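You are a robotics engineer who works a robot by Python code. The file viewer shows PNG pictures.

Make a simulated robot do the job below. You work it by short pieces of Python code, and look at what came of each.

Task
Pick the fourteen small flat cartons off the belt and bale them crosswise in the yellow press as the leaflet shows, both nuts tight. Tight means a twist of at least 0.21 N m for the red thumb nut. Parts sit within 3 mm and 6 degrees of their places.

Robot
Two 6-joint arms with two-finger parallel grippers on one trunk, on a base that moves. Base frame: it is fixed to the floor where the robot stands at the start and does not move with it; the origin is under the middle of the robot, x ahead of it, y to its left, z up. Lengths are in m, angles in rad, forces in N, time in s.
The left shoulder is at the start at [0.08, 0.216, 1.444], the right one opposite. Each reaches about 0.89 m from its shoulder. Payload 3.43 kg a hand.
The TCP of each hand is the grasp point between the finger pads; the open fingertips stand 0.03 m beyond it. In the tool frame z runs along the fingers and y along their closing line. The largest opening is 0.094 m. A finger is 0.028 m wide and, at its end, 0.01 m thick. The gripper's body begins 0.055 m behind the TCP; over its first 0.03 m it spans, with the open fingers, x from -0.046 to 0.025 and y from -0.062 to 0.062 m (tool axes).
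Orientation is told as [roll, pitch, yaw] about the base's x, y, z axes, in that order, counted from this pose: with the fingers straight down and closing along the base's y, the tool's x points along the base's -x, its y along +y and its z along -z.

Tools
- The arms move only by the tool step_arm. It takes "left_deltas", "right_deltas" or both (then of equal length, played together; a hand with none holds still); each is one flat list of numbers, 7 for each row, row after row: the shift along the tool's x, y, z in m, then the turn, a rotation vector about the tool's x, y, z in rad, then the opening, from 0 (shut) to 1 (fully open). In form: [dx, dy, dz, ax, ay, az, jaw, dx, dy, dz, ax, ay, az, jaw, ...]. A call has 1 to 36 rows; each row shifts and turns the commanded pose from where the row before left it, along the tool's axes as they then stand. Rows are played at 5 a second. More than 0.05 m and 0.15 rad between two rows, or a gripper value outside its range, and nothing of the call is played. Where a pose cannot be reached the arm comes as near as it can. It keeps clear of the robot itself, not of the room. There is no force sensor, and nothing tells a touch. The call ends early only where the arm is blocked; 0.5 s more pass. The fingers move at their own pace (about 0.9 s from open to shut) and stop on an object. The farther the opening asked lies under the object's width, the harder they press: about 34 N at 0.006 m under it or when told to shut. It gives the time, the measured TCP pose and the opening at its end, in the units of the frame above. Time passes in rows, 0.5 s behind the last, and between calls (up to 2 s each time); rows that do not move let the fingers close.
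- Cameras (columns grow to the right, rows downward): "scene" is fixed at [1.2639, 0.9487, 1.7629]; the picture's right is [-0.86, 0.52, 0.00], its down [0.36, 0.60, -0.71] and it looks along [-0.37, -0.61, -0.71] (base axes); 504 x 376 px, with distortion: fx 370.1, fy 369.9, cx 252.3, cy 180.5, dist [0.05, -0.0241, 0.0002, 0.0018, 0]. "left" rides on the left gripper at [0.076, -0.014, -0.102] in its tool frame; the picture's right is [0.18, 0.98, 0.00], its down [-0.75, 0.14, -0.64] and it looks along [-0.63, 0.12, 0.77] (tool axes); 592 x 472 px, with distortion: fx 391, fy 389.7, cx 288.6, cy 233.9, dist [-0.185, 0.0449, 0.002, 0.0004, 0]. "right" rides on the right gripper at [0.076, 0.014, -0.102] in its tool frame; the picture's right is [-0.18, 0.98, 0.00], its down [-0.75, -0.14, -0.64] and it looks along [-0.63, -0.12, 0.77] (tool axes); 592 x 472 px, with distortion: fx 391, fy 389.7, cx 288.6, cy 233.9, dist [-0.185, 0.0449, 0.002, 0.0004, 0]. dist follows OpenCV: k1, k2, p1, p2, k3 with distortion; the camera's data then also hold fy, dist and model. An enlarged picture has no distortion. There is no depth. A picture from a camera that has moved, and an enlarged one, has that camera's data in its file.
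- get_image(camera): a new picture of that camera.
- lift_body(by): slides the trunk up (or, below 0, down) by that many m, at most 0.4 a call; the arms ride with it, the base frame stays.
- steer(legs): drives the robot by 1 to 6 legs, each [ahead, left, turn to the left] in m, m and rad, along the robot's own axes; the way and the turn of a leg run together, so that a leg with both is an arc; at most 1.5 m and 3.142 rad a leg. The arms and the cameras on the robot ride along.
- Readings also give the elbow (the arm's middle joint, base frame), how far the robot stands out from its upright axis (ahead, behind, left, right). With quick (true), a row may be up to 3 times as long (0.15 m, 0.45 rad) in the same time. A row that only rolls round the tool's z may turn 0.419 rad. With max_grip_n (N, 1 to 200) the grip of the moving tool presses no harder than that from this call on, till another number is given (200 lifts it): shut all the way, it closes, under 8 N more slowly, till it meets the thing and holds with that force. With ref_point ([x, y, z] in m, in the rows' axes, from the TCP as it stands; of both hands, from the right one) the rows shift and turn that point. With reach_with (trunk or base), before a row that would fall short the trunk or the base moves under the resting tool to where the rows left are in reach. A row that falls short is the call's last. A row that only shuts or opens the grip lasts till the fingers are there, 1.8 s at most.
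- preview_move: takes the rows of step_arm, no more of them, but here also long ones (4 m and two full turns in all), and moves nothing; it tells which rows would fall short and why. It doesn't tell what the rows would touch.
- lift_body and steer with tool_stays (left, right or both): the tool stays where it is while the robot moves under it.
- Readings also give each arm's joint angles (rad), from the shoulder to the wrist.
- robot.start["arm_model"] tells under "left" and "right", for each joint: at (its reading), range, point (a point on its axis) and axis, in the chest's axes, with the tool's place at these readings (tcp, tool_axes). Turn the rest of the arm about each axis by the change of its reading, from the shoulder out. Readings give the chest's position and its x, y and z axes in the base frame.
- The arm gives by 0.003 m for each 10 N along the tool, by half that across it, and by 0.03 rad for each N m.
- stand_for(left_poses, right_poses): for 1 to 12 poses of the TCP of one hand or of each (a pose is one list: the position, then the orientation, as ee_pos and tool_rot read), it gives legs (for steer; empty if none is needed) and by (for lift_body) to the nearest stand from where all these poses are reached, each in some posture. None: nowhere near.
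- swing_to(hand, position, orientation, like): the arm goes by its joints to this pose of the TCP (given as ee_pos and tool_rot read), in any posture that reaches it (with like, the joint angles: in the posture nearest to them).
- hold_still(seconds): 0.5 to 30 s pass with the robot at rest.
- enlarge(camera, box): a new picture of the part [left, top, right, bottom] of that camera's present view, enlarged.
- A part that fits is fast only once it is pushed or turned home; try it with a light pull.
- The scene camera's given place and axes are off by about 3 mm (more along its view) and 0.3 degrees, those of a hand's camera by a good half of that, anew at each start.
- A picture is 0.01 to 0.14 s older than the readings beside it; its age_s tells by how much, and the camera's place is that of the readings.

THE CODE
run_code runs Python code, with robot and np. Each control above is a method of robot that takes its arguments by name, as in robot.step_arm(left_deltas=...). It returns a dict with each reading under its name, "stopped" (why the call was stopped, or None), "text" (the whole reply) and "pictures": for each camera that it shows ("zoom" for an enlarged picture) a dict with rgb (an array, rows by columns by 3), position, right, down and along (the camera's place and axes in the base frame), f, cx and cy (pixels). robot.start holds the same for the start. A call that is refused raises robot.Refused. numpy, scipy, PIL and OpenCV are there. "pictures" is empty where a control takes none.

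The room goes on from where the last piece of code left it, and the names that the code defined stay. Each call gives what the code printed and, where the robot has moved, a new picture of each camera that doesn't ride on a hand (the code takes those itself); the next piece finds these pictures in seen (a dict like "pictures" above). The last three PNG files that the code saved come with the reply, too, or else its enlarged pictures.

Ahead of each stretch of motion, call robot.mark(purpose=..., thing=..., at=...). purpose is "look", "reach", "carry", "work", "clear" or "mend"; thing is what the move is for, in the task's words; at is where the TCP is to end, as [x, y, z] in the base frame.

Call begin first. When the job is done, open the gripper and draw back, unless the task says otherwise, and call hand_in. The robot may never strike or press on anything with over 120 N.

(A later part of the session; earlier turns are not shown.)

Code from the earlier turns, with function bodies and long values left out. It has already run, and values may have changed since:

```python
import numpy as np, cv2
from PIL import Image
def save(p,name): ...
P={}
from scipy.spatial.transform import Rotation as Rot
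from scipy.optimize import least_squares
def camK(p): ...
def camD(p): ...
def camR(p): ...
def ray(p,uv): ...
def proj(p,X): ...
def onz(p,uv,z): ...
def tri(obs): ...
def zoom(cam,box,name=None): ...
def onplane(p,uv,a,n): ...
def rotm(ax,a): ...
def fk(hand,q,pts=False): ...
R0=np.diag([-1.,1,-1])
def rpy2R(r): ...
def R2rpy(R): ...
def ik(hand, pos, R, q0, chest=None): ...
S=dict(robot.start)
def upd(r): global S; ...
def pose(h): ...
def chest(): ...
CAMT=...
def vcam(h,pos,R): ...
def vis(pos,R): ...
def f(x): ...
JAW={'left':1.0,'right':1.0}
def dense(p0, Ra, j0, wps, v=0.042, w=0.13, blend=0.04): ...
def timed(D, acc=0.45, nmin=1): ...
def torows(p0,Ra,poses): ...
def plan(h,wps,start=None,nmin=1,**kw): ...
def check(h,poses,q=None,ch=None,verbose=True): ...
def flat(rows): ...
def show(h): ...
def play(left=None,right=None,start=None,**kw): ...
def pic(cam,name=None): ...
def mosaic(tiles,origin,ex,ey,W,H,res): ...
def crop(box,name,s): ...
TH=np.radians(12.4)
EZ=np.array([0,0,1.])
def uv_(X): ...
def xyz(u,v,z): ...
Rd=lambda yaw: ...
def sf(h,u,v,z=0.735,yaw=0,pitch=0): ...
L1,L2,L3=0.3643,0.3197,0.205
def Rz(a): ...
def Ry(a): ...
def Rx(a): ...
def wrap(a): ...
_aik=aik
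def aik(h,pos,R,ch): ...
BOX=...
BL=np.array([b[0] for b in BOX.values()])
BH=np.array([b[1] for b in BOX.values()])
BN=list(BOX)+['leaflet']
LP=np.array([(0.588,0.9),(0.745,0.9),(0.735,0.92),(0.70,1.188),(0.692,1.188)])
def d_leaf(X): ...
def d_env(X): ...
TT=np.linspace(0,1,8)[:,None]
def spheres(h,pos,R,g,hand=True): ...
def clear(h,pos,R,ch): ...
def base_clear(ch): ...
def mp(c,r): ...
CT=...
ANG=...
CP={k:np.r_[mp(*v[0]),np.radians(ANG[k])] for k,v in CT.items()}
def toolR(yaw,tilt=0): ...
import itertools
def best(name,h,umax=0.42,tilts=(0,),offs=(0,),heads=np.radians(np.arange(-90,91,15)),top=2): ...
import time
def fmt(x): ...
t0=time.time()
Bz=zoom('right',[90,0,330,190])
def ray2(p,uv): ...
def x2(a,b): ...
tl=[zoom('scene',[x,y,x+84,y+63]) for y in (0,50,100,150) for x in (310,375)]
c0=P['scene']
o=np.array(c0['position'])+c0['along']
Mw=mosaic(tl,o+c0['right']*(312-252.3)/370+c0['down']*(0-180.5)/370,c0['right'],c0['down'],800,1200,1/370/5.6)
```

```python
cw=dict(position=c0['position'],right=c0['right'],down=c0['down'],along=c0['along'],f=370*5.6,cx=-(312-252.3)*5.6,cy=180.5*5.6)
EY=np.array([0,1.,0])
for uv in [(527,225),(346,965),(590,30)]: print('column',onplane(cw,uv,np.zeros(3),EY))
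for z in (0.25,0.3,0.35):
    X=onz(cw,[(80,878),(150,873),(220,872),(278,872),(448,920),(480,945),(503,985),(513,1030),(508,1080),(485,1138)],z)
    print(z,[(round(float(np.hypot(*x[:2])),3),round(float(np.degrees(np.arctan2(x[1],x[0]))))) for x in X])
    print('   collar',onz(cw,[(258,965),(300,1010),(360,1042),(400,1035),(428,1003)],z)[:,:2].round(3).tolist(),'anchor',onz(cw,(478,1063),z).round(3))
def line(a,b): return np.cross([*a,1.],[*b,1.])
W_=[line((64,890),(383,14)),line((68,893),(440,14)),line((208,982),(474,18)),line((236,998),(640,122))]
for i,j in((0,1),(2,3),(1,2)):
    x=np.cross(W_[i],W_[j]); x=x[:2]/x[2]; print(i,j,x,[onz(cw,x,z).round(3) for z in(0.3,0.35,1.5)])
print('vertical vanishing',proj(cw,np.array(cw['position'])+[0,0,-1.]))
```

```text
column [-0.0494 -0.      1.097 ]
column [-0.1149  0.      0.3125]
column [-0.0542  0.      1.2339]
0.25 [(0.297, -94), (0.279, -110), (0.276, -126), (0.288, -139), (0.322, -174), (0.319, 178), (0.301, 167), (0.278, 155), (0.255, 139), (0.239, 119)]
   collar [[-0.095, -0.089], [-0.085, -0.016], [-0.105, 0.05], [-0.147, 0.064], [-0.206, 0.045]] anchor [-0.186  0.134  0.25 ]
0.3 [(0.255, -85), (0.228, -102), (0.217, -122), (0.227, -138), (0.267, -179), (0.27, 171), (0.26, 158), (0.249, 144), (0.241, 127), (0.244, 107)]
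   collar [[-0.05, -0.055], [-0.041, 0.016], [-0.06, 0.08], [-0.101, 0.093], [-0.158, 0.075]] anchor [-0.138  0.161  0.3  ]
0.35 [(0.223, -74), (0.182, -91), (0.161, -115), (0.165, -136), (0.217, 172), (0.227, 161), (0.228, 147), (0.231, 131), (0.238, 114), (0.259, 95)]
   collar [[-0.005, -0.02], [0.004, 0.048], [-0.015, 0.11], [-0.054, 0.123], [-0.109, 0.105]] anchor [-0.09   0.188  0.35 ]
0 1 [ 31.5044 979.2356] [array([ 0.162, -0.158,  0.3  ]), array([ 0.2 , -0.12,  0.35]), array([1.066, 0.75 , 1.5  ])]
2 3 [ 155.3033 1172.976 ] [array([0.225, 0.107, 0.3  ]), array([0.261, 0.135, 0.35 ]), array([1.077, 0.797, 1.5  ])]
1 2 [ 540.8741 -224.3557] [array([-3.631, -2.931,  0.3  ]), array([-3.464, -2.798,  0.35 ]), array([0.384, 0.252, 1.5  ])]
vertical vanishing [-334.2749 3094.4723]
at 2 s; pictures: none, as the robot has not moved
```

```python
NOM={'left':dict(position=np.array([0.076,-0.014,-0.102]),right=CAMT['left']['right'],down=CAMT['left']['down'],along=CAMT['left']['along']),
     'right':dict(position=np.array([0.076,0.014,-0.102]),right=CAMT['right']['right'],down=CAMT['right']['down'],along=CAMT['right']['along'])}
for h in NOM: NOM[h].update({k:P[h][k] for k in('f','fy','cx','cy','dist')})
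EX=np.array([1.,0,0])
for x in (0.014,0.018,0.022,0.025):
    print(x,[onplane(NOM['left'],uv,EX*x,EX).round(4).tolist() for uv in [(65,258),(25,345),(520,318),(555,400),(0,400),(560,410)]])
print('fingers',[onplane(NOM['left'],uv,EX*0.012,EX).round(4).tolist() for uv in [(170,120),(145,118),(418,162),(432,164),(128,148),(470,210),(45,238),(497,300)]])
H=zoom('scene',[380,112,440,168]); pL,RL=pose('left')
im=Image.fromarray((255*(H['rgb']/255.)**0.6).astype(np.uint8)).resize((H['rgb'].shape[1]*2,H['rgb'].shape[0]*2),Image.BICUBIC); im=np.array(im)
def drawbox(im,cam,lo,hi,p,R,col,s=1,th=1):
    Cn=np.array(list(itertools.product(*zip(lo,hi)))); uv=(proj(cam,p+Cn@R.T)+0.5)*s-0.5
    for i in range(8):
        for b in (1,2,4):
            if not i&b: cv2.line(im,tuple(np.round(uv[i]*16).astype(int)),tuple(np.round(uv[i|b]*16).astype(int)),col,th,cv2.LINE_AA,4)
drawbox(im,H,[-0.02,-0.05,-0.075],[0.02,0.05,-0.055],pL,RL,(255,255,0),2)
drawbox(im,H,[-0.014,0.047,0],[0.014,0.057,0.03],pL,RL,(255,0,0),2)
drawbox(im,H,[-0.014,-0.057,0],[0.014,-0.047,0.03],pL,RL,(255,0,0),2)
Image.fromarray(im).save('a.png')
H2=zoom('scene',[278,0,345,55]); pR,RR=pose('right')
im=np.array(Image.fromarray((255*(H2['rgb']/255.)**0.6).astype(np.uint8)).resize((H2['rgb'].shape[1]*2,H2['rgb'].shape[0]*2),Image.BICUBIC))
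drawbox(im,H2,[-0.02,-0.05,-0.075],[0.02,0.05,-0.055],pR,RR,(255,255,0),2)
drawbox(im,H2,[0.066,0.004,-0.112],[0.086,0.024,-0.092],pR,RR,(0,255,0),2)
drawbox(im,H2,[-0.014,0.047,0],[0.014,0.057,0.03],pR,RR,(255,0,0),2)
drawbox(im,H2,[-0.014,-0.057,0],[0.014,-0.047,0.03],pR,RR,(255,0,0),2)
Image.fromarray(im).save('b.png')
```

```text
0.014 [[0.014, -0.0511, -0.0453], [0.014, -0.0495, -0.0673], [0.014, 0.0561, -0.0463], [0.014, 0.0549, -0.0687], [0.014, -0.049, -0.0779], [0.014, 0.055, -0.071]]
0.018 [[0.018, -0.0487, -0.049], [0.018, -0.0472, -0.0696], [0.018, 0.0516, -0.0499], [0.018, 0.0504, -0.0708], [0.018, -0.0467, -0.0794], [0.018, 0.0505, -0.073]]
0.022 [[0.022, -0.0463, -0.0527], [0.022, -0.0449, -0.0718], [0.022, 0.0471, -0.0535], [0.022, 0.046, -0.073], [0.022, -0.0444, -0.081], [0.022, 0.0461, -0.075]]
0.025 [[0.025, -0.0445, -0.0554], [0.025, -0.0432, -0.0735], [0.025, 0.0437, -0.0562], [0.025, 0.0427, -0.0746], [0.025, -0.0428, -0.0822], [0.025, 0.0427, -0.0765]]
fingers [[0.012, -0.0466, 0.0316], [0.012, -0.0557, 0.0305], [0.012, 0.05, 0.0318], [0.012, 0.0564, 0.0326], [0.012, -0.0542, 0.0072], [0.012, 0.0617, 0.0029], [0.012, -0.0596, -0.0383], [0.012, 0.0536, -0.039]]
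at 2 s; pictures: a.png, b.png
```

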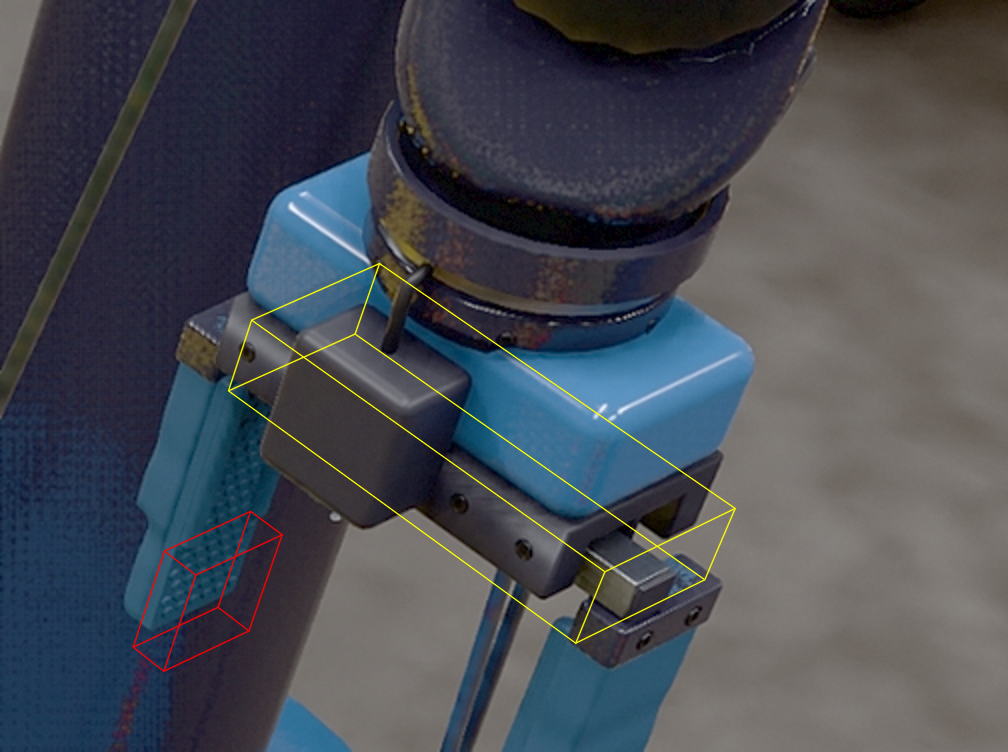

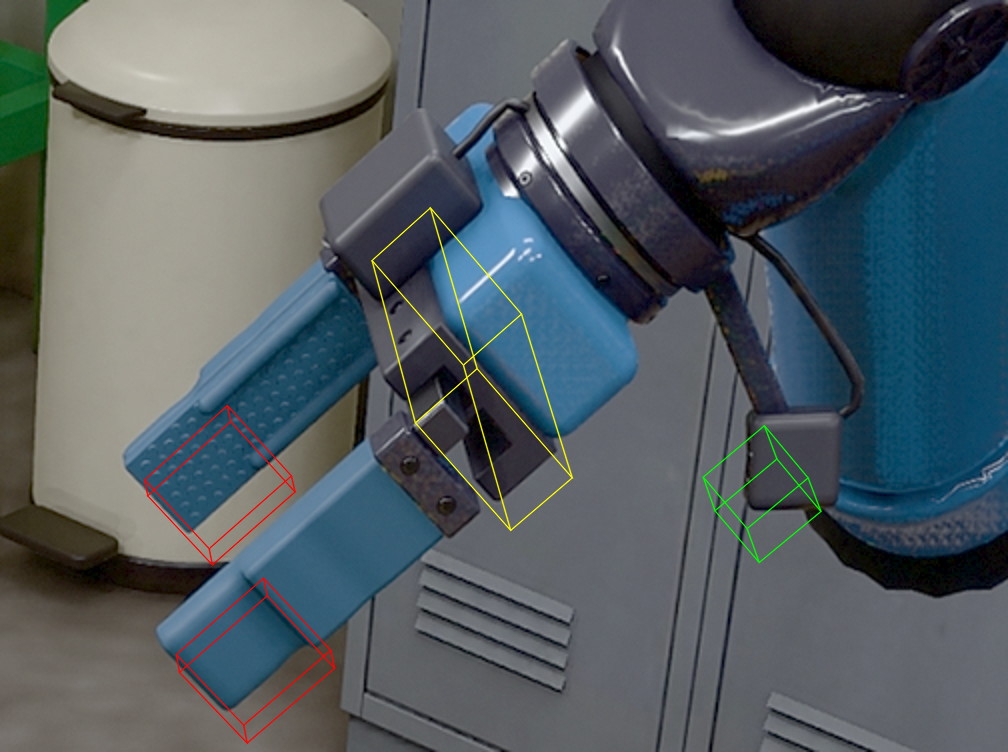

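```python
RB=Rz(TH)
def bpose(h): p,R=pose(h); return RB.T@p,RB.T@R
def bchest(): c=chest(); return np.array([*(RB.T@[c[0],c[1],0])[:2],c[2]-TH,c[3]])
def bcam(p):
    d=dict(p)
    for k in('position','right','down','along'): d[k]=RB.T@np.array(p[k])
    return d
def toW(ps): return None if ps is None else [(RB@p,RB@R,j) for p,R,j in ps]
def bplan(h,wps,start=None,j0=None,nmin=1,**kw):
    p0,Ra=start if start is not None else bpose(h)
    return timed(dense(p0,Ra,JAW[h] if j0 is None else j0,wps,**kw),nmin=nmin)
def yawof(R): M_=R@R0.T; return np.arctan2(M_[1,0],M_[0,0])
def fingers(pos,R,j,carton=False):
    w=j*0.047+0.006
    H=[[0,s*w,z] for s in(-1,1) for z in(0.018,-0.01,-0.04)]; r=[0.014]*6
    if carton: H+=[[x,y,0.028] for x in(-0.05,0,0.05) for y in(-0.02,0.02)]; r+=[0.01]*6
    return pos+np.array(H)@R.T,np.array(r)
def clear_all(h,p,R,j,ch,carton=False,fing=True):
    q,g=aik(h,p,R,ch); X,r=spheres(h,p,R,g)
    if fing: X2,r2=fingers(p,R,j,carton); X=np.vstack([X,X2]); r=np.r_[r,r2]
    d=d_env(X)-r[:,None]; i=np.unravel_index(d.argmin(),d.shape); return d.min(),BN[i[1]],int(i[0]),q,g,X,r
def bcheck(left=None,right=None,ch=None,hold=None,carton=(False,False),fing=True,tag=''):
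    ch=bchest() if ch is None else ch; PS=dict(left=left,right=right); N=max(len(x) for x in PS.values() if x is not None)
    for h in PS:
        if PS[h] is None: PS[h]=[(*((hold or {}).get(h) or bpose(h)),JAW[h])]
    res={h:[] for h in PS}; hh=9
    for i in range(N):
        o={}
        for k,h in enumerate(PS):
            p,R,j=PS[h][min(i,len(PS[h])-1)]; o[h]=clear_all(h,p,R,j,ch,carton[k],fing); res[h].append(o[h])
        hh=min(hh,(np.linalg.norm(o['left'][5][:,None]-o['right'][5][None],axis=2)-o['left'][6][:,None]-o['right'][6][None]).min())
    ok=True
    for h in PS:
        Q=np.array([x[3] for x in res[h]]); m=min(res[h],key=lambda x:x[0]); D=max(x[4]['D'] for x in res[h]); jump=np.abs(np.diff(Q[:,6])).max() if N>1 else 0
        print(tag,h,'rows',len(PS[h]),'clear %.3f %s/%d'%m[:3],'D %.3f'%D,'q1 %.2f..%.2f'%(Q[:,0].min(),Q[:,0].max()),'q2max %.2f q6min %.2f'%(Q[:,1].max(),Q[:,5].min()),'q7 %.2f..%.2f'%(Q[:,6].min(),Q[:,6].max()),'JUMP' if jump>1 else '')
        ok&=D<0.68 and Q[:,5].min()>-2.015 and np.abs(Q[:,6]).max()<2.98 and jump<1 and np.abs(Q[:,0]).max()<1.85
    print(tag,'arm to arm %.3f'%hh,'OK' if ok else 'NOT OK'); return ok
def leg_to(c0,c1):
    d=(Rz(-c0[2])@[c1[0]-c0[0],c1[1]-c0[1],0])[:2]; th=c1[2]-c0[2]
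    if abs(th)>1e-4: d=(Rz(-th/2)[:2,:2]@d)*(th/2)/np.sin(th/2)
    return [float(d[0]),float(d[1]),float(th)]
def along_leg(c0,leg,t):
    th=leg[2]*t; d=np.array(leg[:2])*t
    if abs(th)>1e-4: d=(Rz(th/2)[:2,:2]@d)*np.sin(th/2)/(th/2)
    return np.array([*(np.array(c0[:2])+Rz(c0[2])[:2,:2]@d),c0[2]+th,c0[3]])
def ride(pR,c0,c1):
    Rr=Rz(c1[2]-c0[2]); return Rr@(pR[0]-[c0[0],c0[1],c0[3]])+[c1[0],c1[1],c1[3]],Rr@pR[1]
def scheck(c0,c1,hands=None,carton=(False,False)):
    hands=hands or {h:bpose(h) for h in('left','right')}; leg=leg_to(c0,c1); out={}
    for k,h in enumerate(('left','right')):
        rs=[]
        for t in np.linspace(0,1,41):
            c=along_leg(c0,leg,t); c[3]=c0[3]+t*(c1[3]-c0[3]); rs.append(clear_all(h,*ride(hands[h],c0,c),JAW[h],c,carton[k]))
        m=min(rs,key=lambda x:x[0]); out[h]=ride(hands[h],c0,c1); print('ride',h,'clear %.3f %s/%d'%m[:3],'ends',out[h][0].round(3),'yaw %.0f'%np.degrees(yawof(out[h][1])))
    print('ride leg',np.round(leg,3),'base clear %.3f'%min(base_clear(along_leg(c0,leg,t)) for t in np.linspace(0,1,21))); return out
c0=bchest(); c1=np.array([0.40,0.25,0,c0[3]]); c2=np.array([0.40,0.25,0,1.36])
j70=0.80
TL=ride((np.array([1.00,0.39,1.10]),toolR(CP['B1'][2])),c1,c0); TR=ride((np.array([0.99,0.145,1.10]),toolR(np.radians(60))),c1,c0)
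pl_=bplan('left',[dict(p=TL[0],R=TL[1],j=j70)]); pr_=bplan('right',[dict(p=TR[0],R=TR[1],j=j70)])
print(TL[0],TR[0]); bcheck(pl_,pr_)
o=scheck(c0,c1,dict(left=TL,right=TR)); o=scheck(c1,c2,o)
a=bplan('left',[dict(p=[*CP['B1'][:2],0.735],R=toolR(CP['B1'][2]))],start=o['left']); b=bplan('right',[dict(p=[*CP['B2'][:2],0.735],R=toolR(CP['B2'][2]))],start=o['right'])
bcheck(a,b,ch=c2)
```

```text
[0.6161 0.0074 1.1   ] [ 0.5537 -0.2298  1.1   ]
 left rows 11 clear 0.044 rod2/26 D 0.544 q1 -0.14..0.57 q2max 0.61 q6min -2.15 q7 -0.57..0.01 
 right rows 16 clear 0.110 leaflet/23 D 0.540 q1 -0.61..-0.21 q2max 0.60 q6min -2.14 q7 -0.83..0.63 
 arm to arm 0.115 NOT OK
ride left clear 0.031 rod2/26 ends [1.   0.39 1.1 ] yaw -7
ride right clear 0.029 rod1/26 ends [0.99  0.145 1.1  ] yaw 60
ride leg [0.371 0.293 0.216] base clear 0.233
ride left clear 0.049 tray/8 ends [1.    0.39  1.016] yaw -7
ride right clear -0.018 rod2/8 ends [0.99  0.145 1.016] yaw 60
ride leg [0. 0. 0.] base clear 0.233
 left rows 9 clear -0.023 tray/12 D 0.635 q1 -0.16..-0.14 q2max 0.59 q6min -2.11 q7 0.01..0.03 
 right rows 10 clear -0.050 press/10 D 0.584 q1 -0.28..-0.22 q2max 0.58 q6min -2.12 q7 -1.30..-0.85 
 arm to arm 0.116 NOT OK
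at 2 s; pictures: none, as the robot has not moved
```

```python
def shoulder(h,ch): return np.array([ch[0],ch[1],ch[3]])+Rz(ch[2])@[0.0797,0.2156*(1 if h=='left' else -1),0]
def travel(h,ch,tgt,yaw,r=0.595,z=1.11):
    s=shoulder(h,ch); d=np.array(tgt[:2])-s[:2]; return np.r_[s[:2]+r*d/np.linalg.norm(d),z],toolR(yaw)
def findstand(T,umax=0.42,heads=range(-30,31,10),Dm=0.668,top=5,vr=None,us=None):
    res=[]; vm=np.mean([t[0][1] for t in T.values()])
    for hd in np.radians(list(heads)):
      for bv in (np.arange(vm-0.3,vm+0.6,0.025) if vr is None else vr):
        for bu in us or (umax,umax-0.04):
            if base_clear((bu,bv))<-0.02: continue
            z=1.5
            for h,(p,R) in T.items():
                W=p-L3*R[:,2]; r=np.linalg.norm((W-shoulder(h,(bu,bv,hd,0)))[:2]); z=min(z,W[2]+np.sqrt(Dm**2-r*r) if r<Dm else -1)
            if z<1.0: continue
            ch=(bu,bv,hd,z); ds=[]
            for h,(p,R) in T.items():
                for dz in(0,0.07):
                    q,g=aik(h,p+[0,0,dz],R,ch); X,r=spheres(h,p,R,g,hand=False); d=(d_env(X)-r[:,None]); ds.append((d.min(),h,BN[d.min(0).argmin()]))
                    if abs(q[0])>1.8 or abs(q[6])>2.93: ds.append((-1,h,'joint'))
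            m=min(ds); res.append((round(m[0],3),m[1],m[2],round(bu,3),round(bv,3),round(np.degrees(hd)),round(z,3)))
    res.sort(key=lambda x:-x[0]); return fmt(res[:top])
def tg(n,flip=0,z=0.735): return np.r_[CP[n][:2],z],toolR(wrap(CP[n][2]+flip*np.pi))
for x in findstand(dict(left=tg('B1'),right=tg('B2')),heads=[-10,0,10]): print(x)
print(findstand(dict(left=tg('O2'),right=tg('O4')),top=3))
print(findstand(dict(left=tg('B3',1),right=tg('B4')),top=3))
print(findstand(dict(left=tg('O1'),right=tg('O3',1)),top=3))
```

```text
(-0.008, 'right', 'press', 0.42, 0.492, -10.0, 1.369)
(-0.009, 'right', 'ledge', 0.42, 0.467, 0.0, 1.337)
(-0.011, 'right', 'press', 0.38, 0.492, -10.0, 1.326)
(-0.011, 'right', 'tray', 0.42, 0.517, -10.0, 1.35)
(-0.011, 'right', 'ledge', 0.38, 0.517, -10.0, 1.305)
[(0.03, 'right', 'press', 0.42, 0.041, -10.0, 1.419), (0.028, 'left', 'rod2', 0.42, 0.016, -10.0, 1.422), (0.027, 'right', 'press', 0.38, 0.041, -10.0, 1.377)]
[(-0.05, 'left', 'ledge', 0.42, 0.063, 10.0, 1.192), (-0.05, 'left', 'press', 0.42, -0.087, 20.0, 1.301), (-0.05, 'left', 'press', 0.42, -0.062, 20.0, 1.297)]
[(-0.059, 'left', 'ledge', 0.42, 0.032, 10.0, 1.101), (-0.062, 'right', 'press', 0.42, 0.057, 10.0, 1.104), (-0.068, 'left', 'ledge', 0.42, 0.157, 0.0, 1.02)]
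at 2 s; pictures: none, as the robot has not moved
```

```python
tl=[zoom('scene',[x,y,x+84,y+63]) for y in (0,50,100) for x in (275,345,419)]
c0_=P['scene']; o=np.array(c0_['position'])+c0_['along']
Mw=mosaic(tl,o+c0_['right']*(275-252.3)/370+c0_['down']*(0-180.5)/370,c0_['right'],c0_['down'],1230,900,1/370/5.6)
cw=bcam(dict(position=c0_['position'],right=c0_['right'],down=c0_['down'],along=c0_['along'],f=370*5.6,cx=-(275-252.3)*5.6-13,cy=180.5*5.6-14))
im=(255*(Mw/255.)**0.6).astype(np.uint8)
def drawsph(im,cam,X,r,col):
    t=np.linspace(0,2*np.pi,40); d=X-cam['position']; a=np.cross(d,EZ); a/=np.linalg.norm(a); b=np.cross(d,a); b/=np.linalg.norm(b)
    cv2.polylines(im,[proj(cam,X+r*(np.cos(t)[:,None]*a+np.sin(t)[:,None]*b)).astype(np.int32)],True,col,1,cv2.LINE_AA)
for h in('left','right'):
    p,R=bpose(h); q,g=aik(h,p,R,bchest())
    for t in(0.3,0.5,0.7,0.85): drawsph(im,cw,g['S']+t*(g['U']-g['S']),0.05,(255,255,0))
    drawsph(im,cw,g['E'],0.045,(255,0,0))
    for t in(0.2,0.6,1): drawsph(im,cw,g['F']+t*(g['W']-g['F']),0.04,(0,255,0))
Image.fromarray(im).save('a.png')
```

```text
at 2 s; pictures: a.png
```

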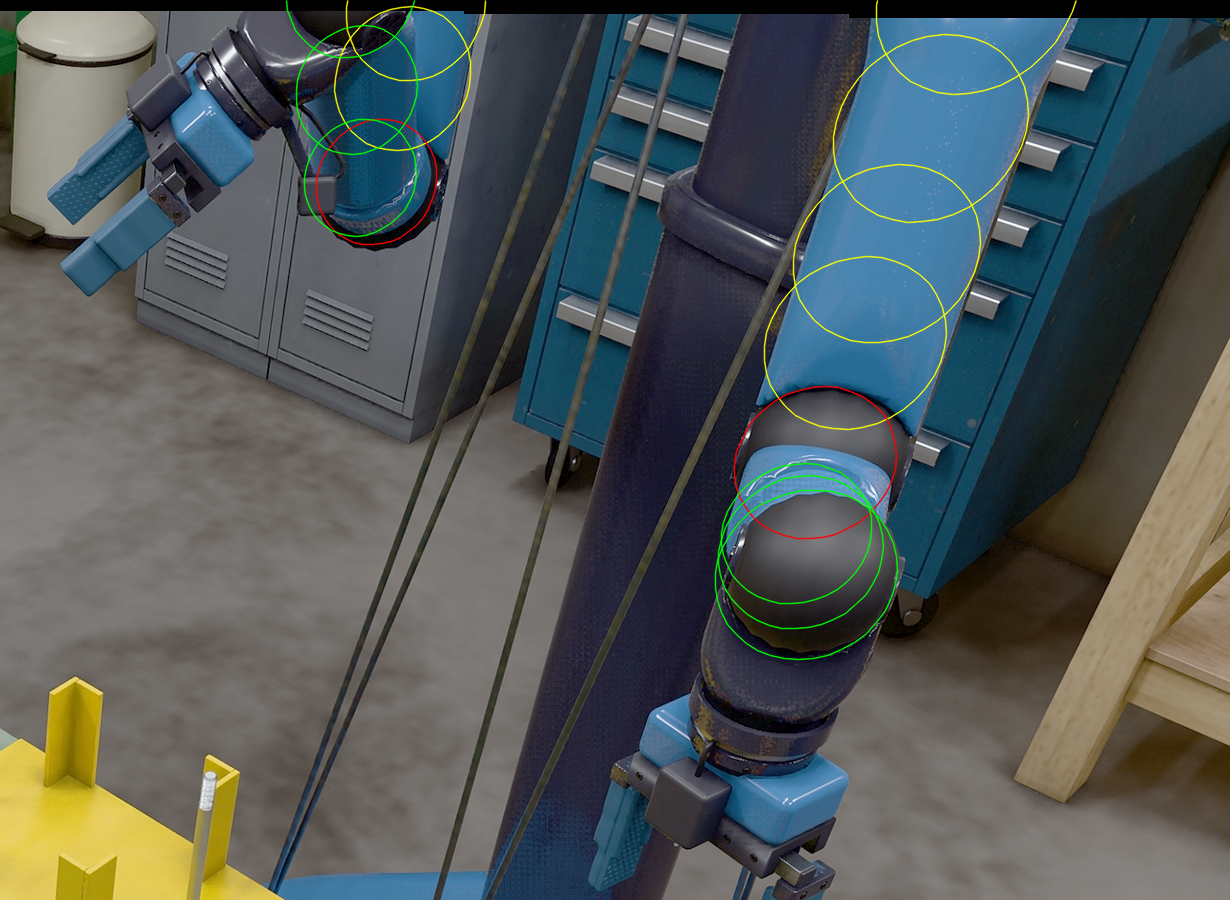

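```python
BOX.update(press=([0.603,-0.04,0.9],[0.737,0.096,0.992]),pbase=([0.60,-0.085,0.9],[0.74,0.14,0.916]),tray=([0.60,0.28,0.9],[0.755,0.61,0.933]),knob=([0.655,0.38,0.9],[0.695,0.42,0.952]))
def setenv():
    global BL,BH,BN
    BL=np.array([b[0] for b in BOX.values()]);BH=np.array([b[1] for b in BOX.values()]);BN=list(BOX)+['leaflet']
setenv()
TT=np.linspace(0,1,12)[:,None]
def spheres(h,pos,R,g,hand=True):
    sy=-0.014 if h=='left' else 0.014
    X=[g['S'][None],g['S']+TT*(g['E']-g['S']),g['E']+TT*(g['W']-g['E'])]; r=[0.07]+[0.054]*12+[0.043]*12
    if hand:
        H=np.array([[0,0,-0.165],[0,0,-0.125],[0,0.025,-0.08],[0,-0.025,-0.08],[-0.03,0,-0.075],[0.084,sy,-0.109]]); X.append(pos+H@R.T); r+=[0.042,0.04,0.034,0.034,0.025,0.02]
    return np.vstack(X),np.array(r)
for a,b in [('B1','B2'),('B1','B3'),('B2','B3'),('O2','O4'),('O1','O3'),('O2','O3'),('O1','O4'),('O3','O4'),('B3','B4'),('B2','B4')]:
    print(a,b,findstand(dict(left=tg(a,int(abs(CP[a][2])>2.4)),right=tg(b,int(abs(CP[b][2])>2.4))),top=2))
```

```text
B1 B2 [(0.041, 'right', 'ledge', 0.42, 0.542, -20.0, 1.379), (0.036, 'left', 'tray', 0.42, 0.542, -30.0, 1.362)]
B1 B3 [(0.043, 'left', 'tray', 0.42, -0.085, 10.0, 1.322), (0.041, 'left', 'tray', 0.42, -0.06, 0.0, 1.354)]
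B2 B3 [(0.022, 'right', 'rod1', 0.42, 0.043, 10.0, 1.442), (0.021, 'left', 'rod2', 0.42, 0.018, 10.0, 1.434)]
O2 O4 [(0.053, 'left', 'rod2', 0.42, 0.041, -10.0, 1.419), (0.045, 'right', 'rod1', 0.42, 0.066, -20.0, 1.394)]
O1 O3 [(-0.012, 'left', 'ledge', 0.42, 0.032, 10.0, 1.101), (-0.018, 'right', 'rod1', 0.42, 0.057, 10.0, 1.104)]
O2 O3 [(0.018, 'right', 'rod1', 0.42, -0.003, 30.0, 1.194), (0.016, 'left', 'tray', 0.42, 0.097, 20.0, 1.239)]
O1 O4 [(0.047, 'left', 'rod2', 0.42, 0.051, -30.0, 1.346), (0.045, 'right', 'ledge', 0.42, 0.001, -20.0, 1.35)]
O3 O4 [(0.045, 'left', 'press', 0.42, -0.119, -30.0, 1.296), (0.043, 'right', 'ledge', 0.42, -0.094, -30.0, 1.298)]
B3 B4 [(-0.013, 'left', 'rod2', 0.42, 0.113, 20.0, 1.143), (-0.023, 'left', 'rod2', 0.42, 0.088, 20.0, 1.181)]
B2 B4 [(0.01, 'left', 'pbase', 0.42, 0.04, 30.0, 1.287), (0.009, 'left', 'pbase', 0.42, 0.015, 30.0, 1.301)]
at 2 s; pictures: none, as the robot has not moved
```

```python
for x in findstand(dict(left=tg('B1'),right=tg('B3',1)),us=(0.40,),heads=[-5,0,5],top=4): print(x)
c0=bchest(); c1=np.array([0.40,-0.04,0,c0[3]]); c2=np.array([0.40,-0.04,0,1.345])
yB1=CP['B1'][2]; yB3=wrap(CP['B3'][2]+np.pi)
TL=ride(travel('left',c1,CP['B1'],yB1,r=0.575,z=1.13),c1,c0); TR=ride(travel('right',c1,CP['B3'],yB3,r=0.575,z=1.13),c1,c0)
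pl_=bplan('left',[dict(p=TL[0],R=TL[1],j=j70)]); pr_=bplan('right',[dict(p=TR[0],R=TR[1],j=j70)])
print(TL[0],TR[0]); bcheck(pl_,pr_)
o=scheck(c0,c1,dict(left=TL,right=TR)); o=scheck(c1,c2,o)
a=bplan('left',[dict(p=[*CP['B1'][:2],0.735],R=toolR(yB1))],start=o['left']); b=bplan('right',[dict(p=[*CP['B3'][:2],0.735],R=toolR(yB3))],start=o['right'])
bcheck(a,b,ch=c2)
```

```text
(0.042, 'left', 'tray', 0.4, -0.085, 5.0, 1.319)
(0.037, 'left', 'tray', 0.4, -0.11, 5.0, 1.301)
(0.036, 'right', 'rod1', 0.4, -0.06, 5.0, 1.334)
(0.032, 'left', 'tray', 0.4, -0.06, 0.0, 1.331)
[0.6866 0.3121 1.13  ] [ 0.5864 -0.0775  1.13  ]
 left rows 7 clear 0.065 tray/34 D 0.585 q1 0.43..0.58 q2max 0.78 q6min -2.10 q7 -0.59..-0.56 
 right rows 12 clear 0.094 rod1/31 D 0.585 q1 -0.62..-0.48 q2max 0.78 q6min -2.12 q7 -0.07..0.64 
 arm to arm 0.254 NOT OK
ride left clear 0.139 rod2/31 ends [1.003 0.413 1.13 ] yaw -7
ride right clear 0.069 rod1/34 ends [0.989 0.011 1.13 ] yaw 31
ride leg [0.403 0.004 0.216] base clear 0.246
ride left clear 0.125 tray/12 ends [1.003 0.413 1.031] yaw -7
ride right clear 0.051 rod1/12 ends [0.989 0.011 1.031] yaw 31
ride leg [0. 0. 0.] base clear 0.246
 left rows 10 clear 0.038 tray/17 D 0.656 q1 0.43..0.43 q2max 0.76 q6min -2.07 q7 -0.56..-0.56 
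 right rows 9 clear 0.028 rod1/12 D 0.669 q1 -0.48..-0.48 q2max 0.76 q6min -2.06 q7 -0.07..-0.07 
 arm to arm 0.263 NOT OK
at 2 s; pictures: none, as the robot has not moved
```

```python
def bplay(left=None,right=None,**kw):
    R_={}
    for h,ps in(('left',left),('right',right)):
        if ps is not None: R_[h]=torows(*bpose(h),ps)
    N=max(len(x) for x in R_.values())
    for h in R_: R_[h]+= [[0]*6+[R_[h][-1][6]]]*(N-len(R_[h]))
    for a in range(0,N,36):
        r=upd(robot.step_arm(**{h+'_deltas':flat(R_[h][a:a+36]) for h in R_},**kw))
        for h in R_: JAW[h]=R_[h][min(a+36,N)-1][6]
        if r['stopped']: print(r['text']); break
    for h,ps in(('left',left),('right',right)):
        if ps is not None:
            p,R=bpose(h); print(h,'t',S['time_s'],'p',p.round(4),'yaw %.1f'%np.degrees(yawof(R)),'w',S[h+'_gripper_width'],'err mm',((p-ps[-1][0])*1000).round(1),'rot',Rot.from_matrix(R@ps[-1][1].T).as_rotvec().round(3))
    return r
def mark(purpose,thing,p): robot.mark(purpose=purpose,thing=thing,at=[float(x) for x in RB@np.array(p)])
def drive(c1,via=()):
    c=bchest(); legs=[]
    for x in (*via,c1): legs.append(leg_to(c,x)); c=x
    t=S['time_s']; r=upd(robot.steer(legs=legs)); print('drove to',bchest().round(4),'aim',np.round(c1,3),'dt %.1f'%(S['time_s']-t),'stands out',S['stands out']); return r
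def trunk(z):
    t=S['time_s']; r=upd(robot.lift_body(by=float(z-bchest()[3]))); print('trunk',bchest().round(4),'dt %.1f'%(S['time_s']-t)); return r
def bpic(cam,name=None): return bcam(pic(cam,name))
def bzoom(cam,box,name=None): return bcam(zoom(cam,box,name))
TL=ride(travel('left',c1,CP['B1'],yB1,r=0.615,z=1.12),c1,c0); TR=ride(travel('right',c1,CP['B3'],yB3,r=0.615,z=1.12),c1,c0)
pr_=bplan('right',[dict(p=TR[0],R=TR[1],j=j70)]); pl_=bplan('left',[dict(p=TL[0],R=TL[1],j=j70)],nmin=len(pr_)-2)
ok=bcheck(pl_,pr_); o=scheck(c0,c1,dict(left=TL,right=TR))
if ok:
    mark('reach','blue cartons',[*CP['B3'][:2],0.735])
    bplay(pl_,pr_)
    PR1=bpic('right','r.png'); PL1=bpic('left','l.png')
```

```text
left rows 10 clear 0.060 tray/34 D 0.626 q1 0.43..0.59 q2max 0.89 q6min -2.04 q7 -0.59..-0.56 
 right rows 12 clear 0.063 rod1/31 D 0.626 q1 -0.62..-0.48 q2max 0.89 q6min -2.05 q7 -0.07..0.64 
 arm to arm 0.254 NOT OK
ride left clear 0.144 knob/34 ends [1.04  0.429 1.12 ] yaw -7
ride right clear 0.061 rod1/31 ends [1.025 0.029 1.12 ] yaw 31
ride leg [0.403 0.004 0.216] base clear 0.246
at 2 s; pictures: none, as the robot has not moved
```

```python
from scipy.ndimage import gaussian_filter1d, maximum_filter1d
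def bow(h,D,ch,lim=-1.985):
    s=shoulder(h,ch); need=np.zeros(len(D)); dirs=[]
    for i,(p,R,*_) in enumerate(D):
        e=p-L3*R[:,2]-s; e[2]=0; e/=np.linalg.norm(e); e=e-0.6*EZ; e/=np.linalg.norm(e); dirs.append(e)
        while need[i]<0.1 and aik(h,p+need[i]*e,R,ch)[0][5]<lim: need[i]+=0.001
    if need.max()==0: return D
    sm=np.maximum(need,gaussian_filter1d(maximum_filter1d(need,9),3)); n=len(D); sm*=np.clip(np.minimum(np.arange(n),np.arange(n)[::-1])/4,0,1)
    return [(d[0]+x*e,*d[1:]) for d,x,e in zip(D,sm,dirs)]
def bplan(h,wps,start=None,j0=None,nmin=1,ch=None,**kw):
    p0,Ra=start if start is not None else bpose(h)
    return timed(bow(h,dense(p0,Ra,JAW[h] if j0 is None else j0,wps,**kw),bchest() if ch is None else ch),nmin=nmin)
pr_=bplan('right',[dict(p=TR[0],R=TR[1],j=j70)]); pl_=bplan('left',[dict(p=TL[0],R=TL[1],j=j70)],nmin=len(pr_)-2)
ok=bcheck(pl_,pr_)
if ok:
    mark('reach','blue cartons',[*CP['B3'][:2],0.735])
    bplay(pl_,pr_)
    PR1=bpic('right','r.png'); PL1=bpic('left','l.png')
```

```text
left rows 10 clear 0.047 tray/34 D 0.626 q1 0.43..0.59 q2max 0.89 q6min -2.00 q7 -0.59..-0.56 
 right rows 12 clear 0.063 rod1/31 D 0.626 q1 -0.62..-0.48 q2max 0.89 q6min -1.98 q7 -0.07..0.64 
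 arm to arm 0.254 OK
left t 5.3 p [0.7272 0.3205 1.1207] yaw -19.7 w 0.0759 err mm [1.4 0.1 0.7] rot [-0.003  0.     0.003]
right t 5.3 p [ 0.6249 -0.0691  1.1144] yaw 19.2 w 0.0755 err mm [-0.1 -2.1 -5.6] rot [-0.001  0.006  0.001]
at 5 s; pictures: scene, r.png, l.png
```

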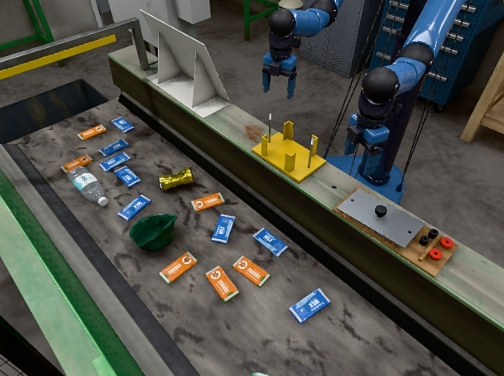

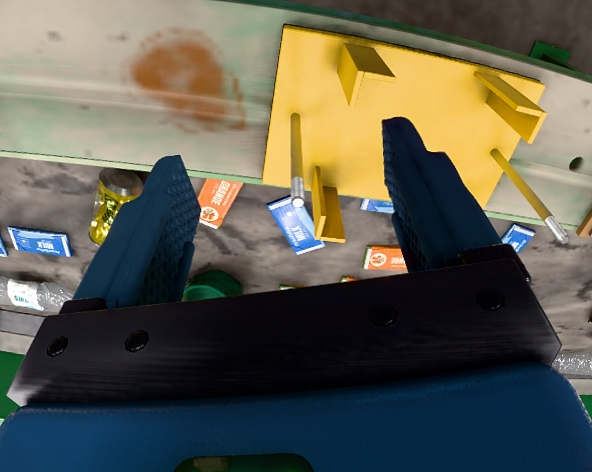

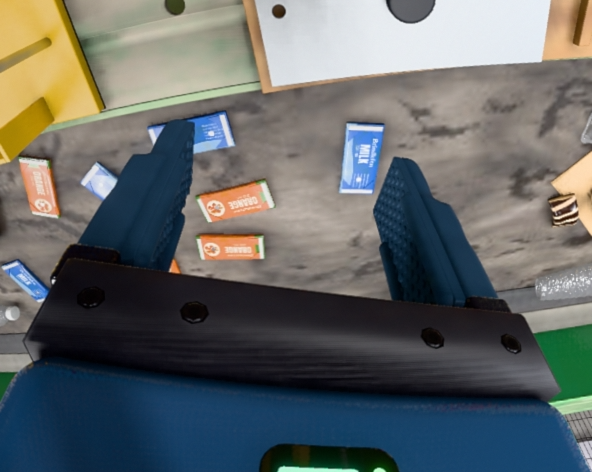

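```python
def bigzoom(cam,box,scale):
    # undistorted, sharp picture of a box of the camera's view, from several enlarged tiles
    base=bpic(cam); H_,W_=base['rgb'].shape[:2]; tw,th=W_/scale,H_/scale
    xs=np.linspace(box[0],max(box[2]-tw,box[0]),max(1,int(np.ceil((box[2]-box[0]-tw)/(tw*0.8)))+1)); ys=np.linspace(box[1],max(box[3]-th,box[1]),max(1,int(np.ceil((box[3]-box[1]-th)/(th*0.8)))+1))
    tl=[bzoom(cam,[x,y,min(x+tw,W_),min(y+th,H_)]) for x in xs for y in ys]
    Rc=camR(base); cs=ray(base,[(box[0],box[1]),(box[2],box[1]),(box[0],box[3]),(box[2],box[3])])@Rc; cs=cs[:,:2]/cs[:,2:]
    lo,hi=cs.min(0),cs.max(0); f=base['f']*scale; Wd,Hd=((hi-lo)*f).astype(int)
    im=mosaic(tl,base['position']+Rc[:,2]+lo[0]*Rc[:,0]+lo[1]*Rc[:,1],Rc[:,0],Rc[:,1],Wd,Hd,1/f)
    return dict(rgb=im,position=base['position'],right=Rc[:,0],down=Rc[:,1],along=Rc[:,2],f=f,cx=-lo[0]*f,cy=-lo[1]*f)
ZR1=bigzoom('right',[255,10,580,260],4); save(ZR1,'a.png'); TR1=bpose('right')
ZS1=bigzoom('scene',[245,105,335,188],6); Image.fromarray(ZS1['rgb']).resize((ZS1['rgb'].shape[1]*2,ZS1['rgb'].shape[0]*2),Image.BICUBIC).save('b.png')
ZL1=bigzoom('left',[0,0,400,280],3); save(ZL1,'c.png'); TL1=bpose('left')
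for h,c,T in(('right',ZR1,TR1),('left',ZL1,TL1)): print(h,T[1].T@(c['position']-T[0]),T[1].T@c['along'],T[1].T@c['right'])
```

```text
right [ 0.0748  0.0141 -0.1038] [-0.6303 -0.12    0.767 ] [-0.1859  0.9826  0.0009]
left [ 0.0771 -0.0137 -0.1037] [-0.6316  0.1177  0.7663] [ 0.1831  0.9831 -0.0001]
at 5 s; pictures: a.png, b.png, c.png
```

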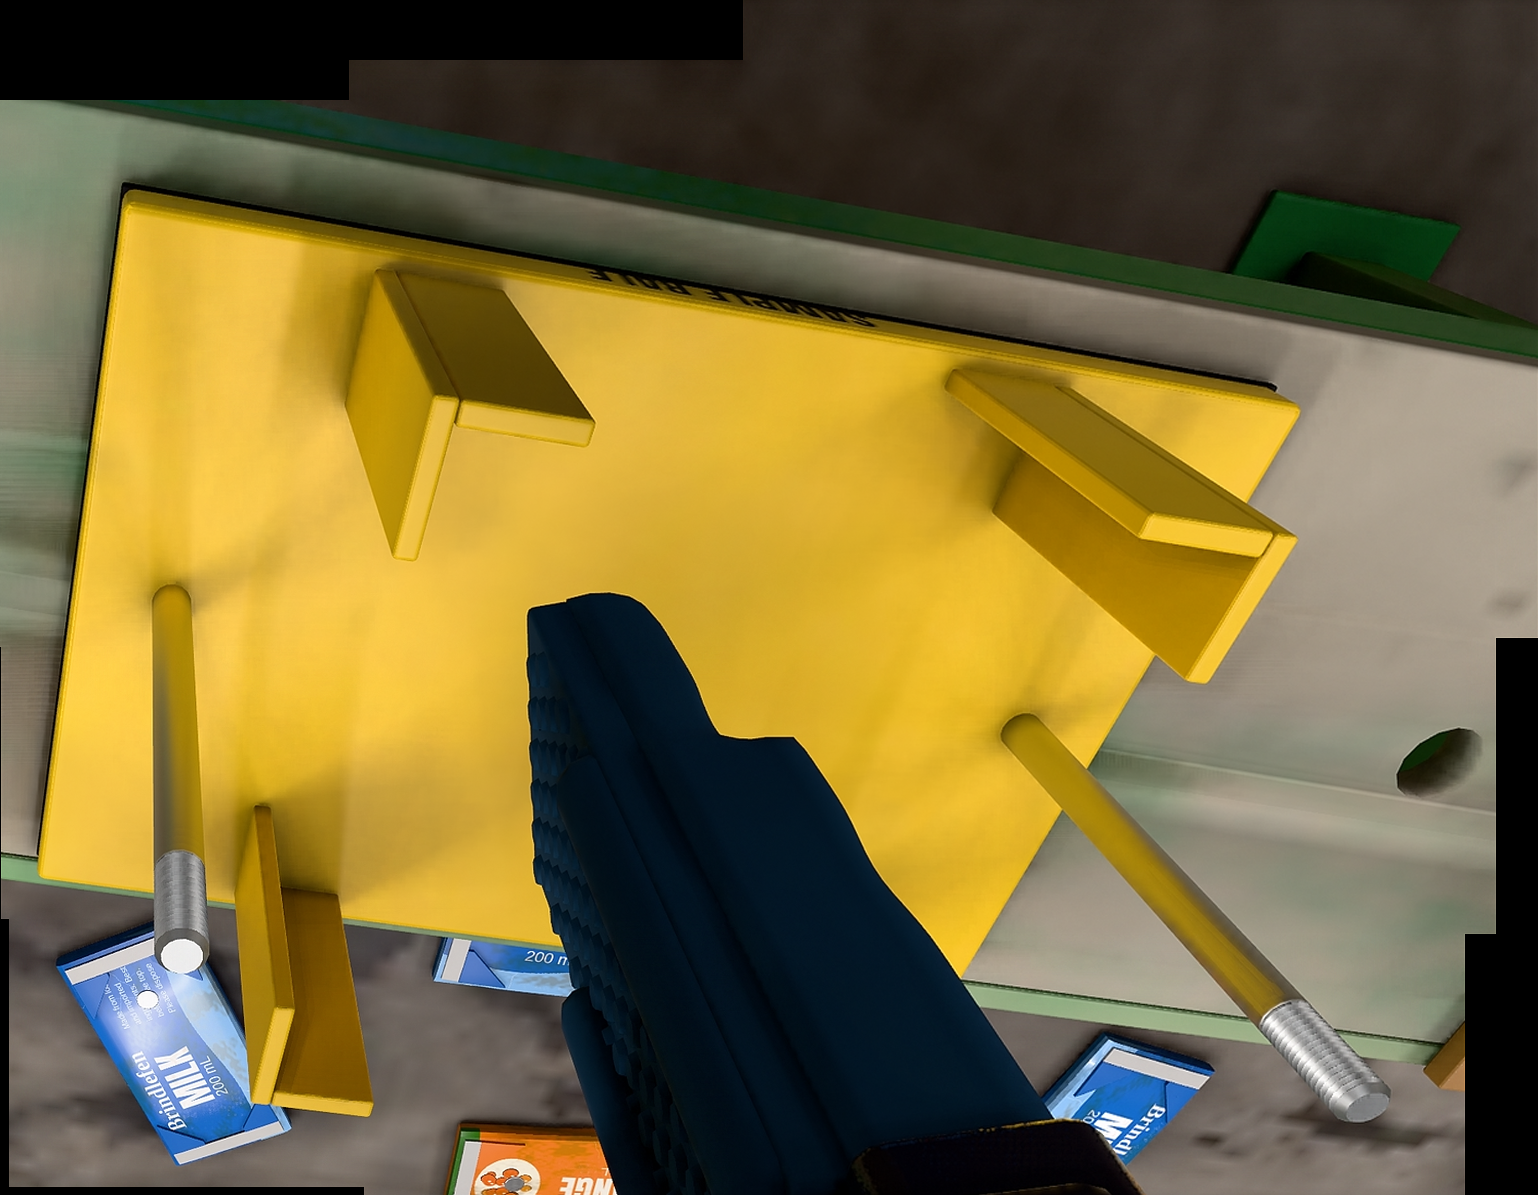

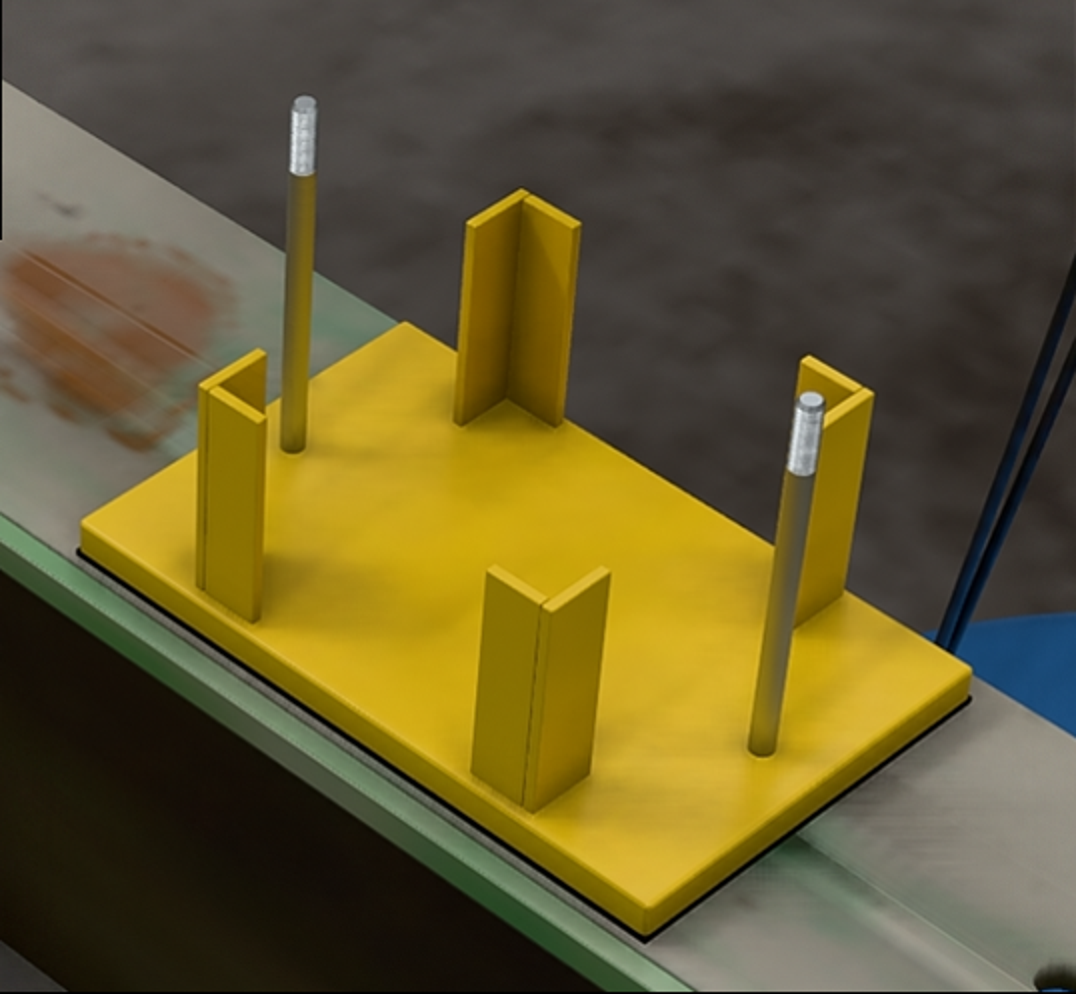

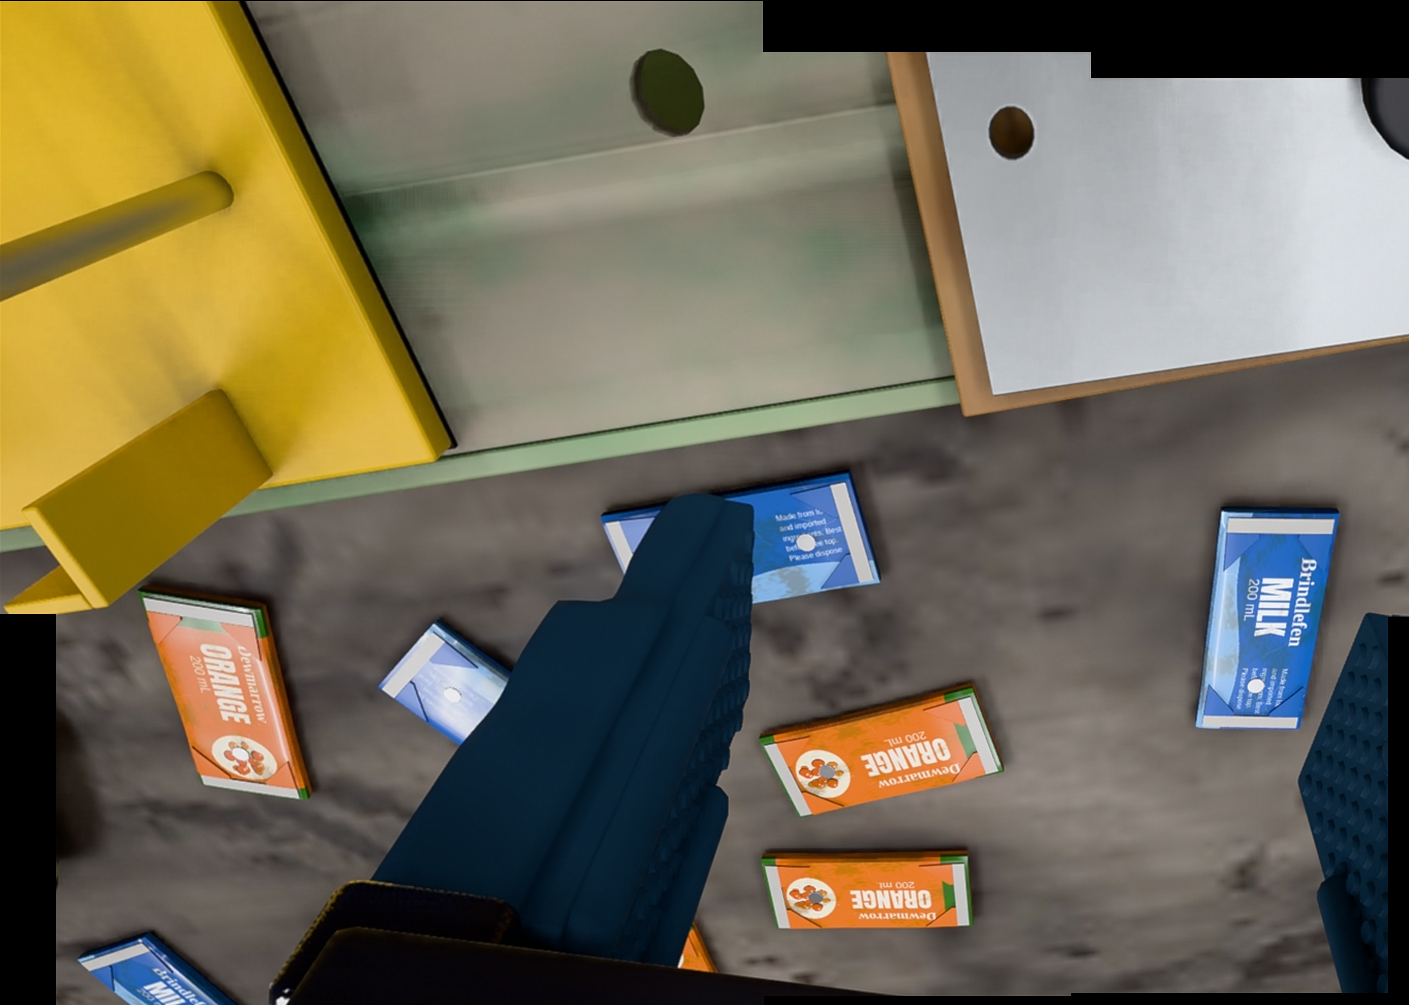

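```python
def corr(cam,d):
    # d: shift (3) and turn (3) of a camera in its own axes
    Rc=camR(cam); Rn=Rc@Rot.from_rotvec(d[3:]).as_matrix(); c=dict(cam)
    c.update(position=cam['position']+Rc@d[:3],right=Rn[:,0],down=Rn[:,1],along=Rn[:,2]); return c
def presspt(x,k):
    u,v,z,yaw,A_,B_,Po,Hp,Lg,Rr,Hr=x[:11]; t,sa,sb=k
    l={'base':(sa*A_,sb*B_,0),'rodt':(0,sb*Rr,Hr),'rodb':(0,sb*Rr,0),'pt':(sa*Po,sb*Po,Hp),'pb':(sa*Po,sb*Po,0),'lat':(sa*(Po-Lg),sb*Po,Hp),'lab':(sa*(Po-Lg),sb*Po,0),'lbt':(sa*Po,sb*(Po-Lg),Hp),'pit':(sa*(Po-0.004),sb*(Po-0.004),Hp)}[t]
    return np.array([u,v,z])+Rz(yaw)@l
OB_=[]
def add(name,cam,pts,s=1,sig=2.):
    for k,uv in pts: OB_.append((name,cam,k,(np.array(uv,float)+0.5)/s-0.5,sig/s))
add('right',ZR1,[(('base',-1,-1),(124,204)),(('base',-1,1),(1302,408)),(('base',1,-1),(37,880)),(('rodt',0,-1),(182,955)),(('rodt',0,1),(1366,1104)),(('rodb',0,-1),(172,601)),(('rodb',0,1),(1022,731)),
  (('pt',-1,-1),(435,395)),(('lat',-1,-1),(391,560)),(('lbt',-1,-1),(597,422)),(('pb',-1,-1),(377,268)),(('pt',-1,1),(1298,537)),(('lat',-1,1),(1209,684)),(('lbt',-1,1),(1147,513)),(('pit',-1,1),(1260,557)),(('pt',1,-1),(249,1103)),(('lat',1,-1),(274,1006)),(('lbt',1,-1),(373,1117))])
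add('scene',ZS1,[(('rodt',0,-1),(305,102)),(('rodt',0,1),(811,399)),(('pt',-1,-1),(522,187)),(('pt',-1,1),(875,393)),(('pt',1,-1),(197,386)),(('pt',1,1),(548,612)),(('base',-1,-1),(405,320)),(('base',-1,1),(971,668)),(('base',1,-1),(79,523)),(('base',1,1),(646,909)),(('rodb',0,-1),(293,448)),(('rodb',0,1),(762,749)),(('pb',1,1),(534,813))],s=2,sig=2.5)
add('left',ZL1,[(('rodb',0,1),(212,192)),(('base',1,1),(435,462)),(('pt',1,1),(104,607)),(('pb',1,1),(274,477)),(('lat',1,1),(33,504)),(('lab',1,1),(221,389))])
SIG=dict(scene=[0.003,0.003,0.005]+[0.004]*3,left=[0.0015]*3+[0.0025]*3,right=[0.0015]*3+[0.0025]*3)
def fBA(x):
    C_=dict(scene=x[11:17],left=x[17:23],right=x[23:29]); r=[]
    for n,cam,k,uv,sg in OB_: r+=list((proj(corr(cam,C_[n]),presspt(x,k))-uv)/sg)
    for n in C_: r+=list(C_[n]/SIG[n])
    return np.array(r)
s=least_squares(fBA,np.r_[0.67,0.028,0.914,0,0.069,0.11,0.0655,0.073,0.024,0.09,0.124,np.zeros(18)],x_scale=0.001)
sd=np.sqrt(np.diag(np.linalg.inv(s.jac.T@s.jac)))
print(s.x[:11],'\n',sd[:11],'\n',s.x[11:].reshape(3,6),np.sqrt(np.mean(s.fun**2))); print(s.fun[:-18].reshape(-1,2).round(1).tolist())
XB=s.x
```

```text
[ 0.6761  0.0358  0.9113 -0.004   0.0698  0.1118  0.0665  0.0751  0.0241  0.0922  0.1242] 
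 [0.0011 0.0012 0.0017 0.0021 0.0003 0.0004 0.0003 0.0004 0.0002 0.0004 0.0006] 
 [[ 0.0013  0.0028 -0.     -0.0036 -0.      0.0047]
 [-0.0005  0.0008 -0.0004  0.0009 -0.0008 -0.0005]
 [ 0.     -0.0005  0.0001 -0.0004  0.0001 -0.0006]] 0.6556537935501452
[[0.6, 0.0], [1.2, 0.0], [0.5, -0.1], [-0.0, -0.4], [0.5, 0.5], [-0.3, 1.1], [-1.4, -0.8], [-0.5, -0.4], [0.1, -0.1], [0.4, -0.4], [-1.3, 0.1], [0.5, -0.3], [-1.7, 0.5], [1.2, -0.6], [-0.9, 0.7], [0.9, 0.2], [1.0, -0.3], [-0.9, 0.3], [-0.0, 0.4], [-0.3, 0.5], [-0.3, 0.6], [-0.4, 0.2], [0.3, -0.8], [1.2, -0.1], [-0.0, -0.1], [0.8, 0.0], [-0.0, -1.2], [0.7, -0.8], [-0.4, -0.4], [-0.5, 0.1], [-0.9, 1.6], [0.6, -0.5], [-1.1, 0.2], [1.0, -0.0], [-0.2, -0.6], [-0.8, 1.4], [0.2, -0.6]]
at 5 s; pictures: none, as the robot has not moved
```

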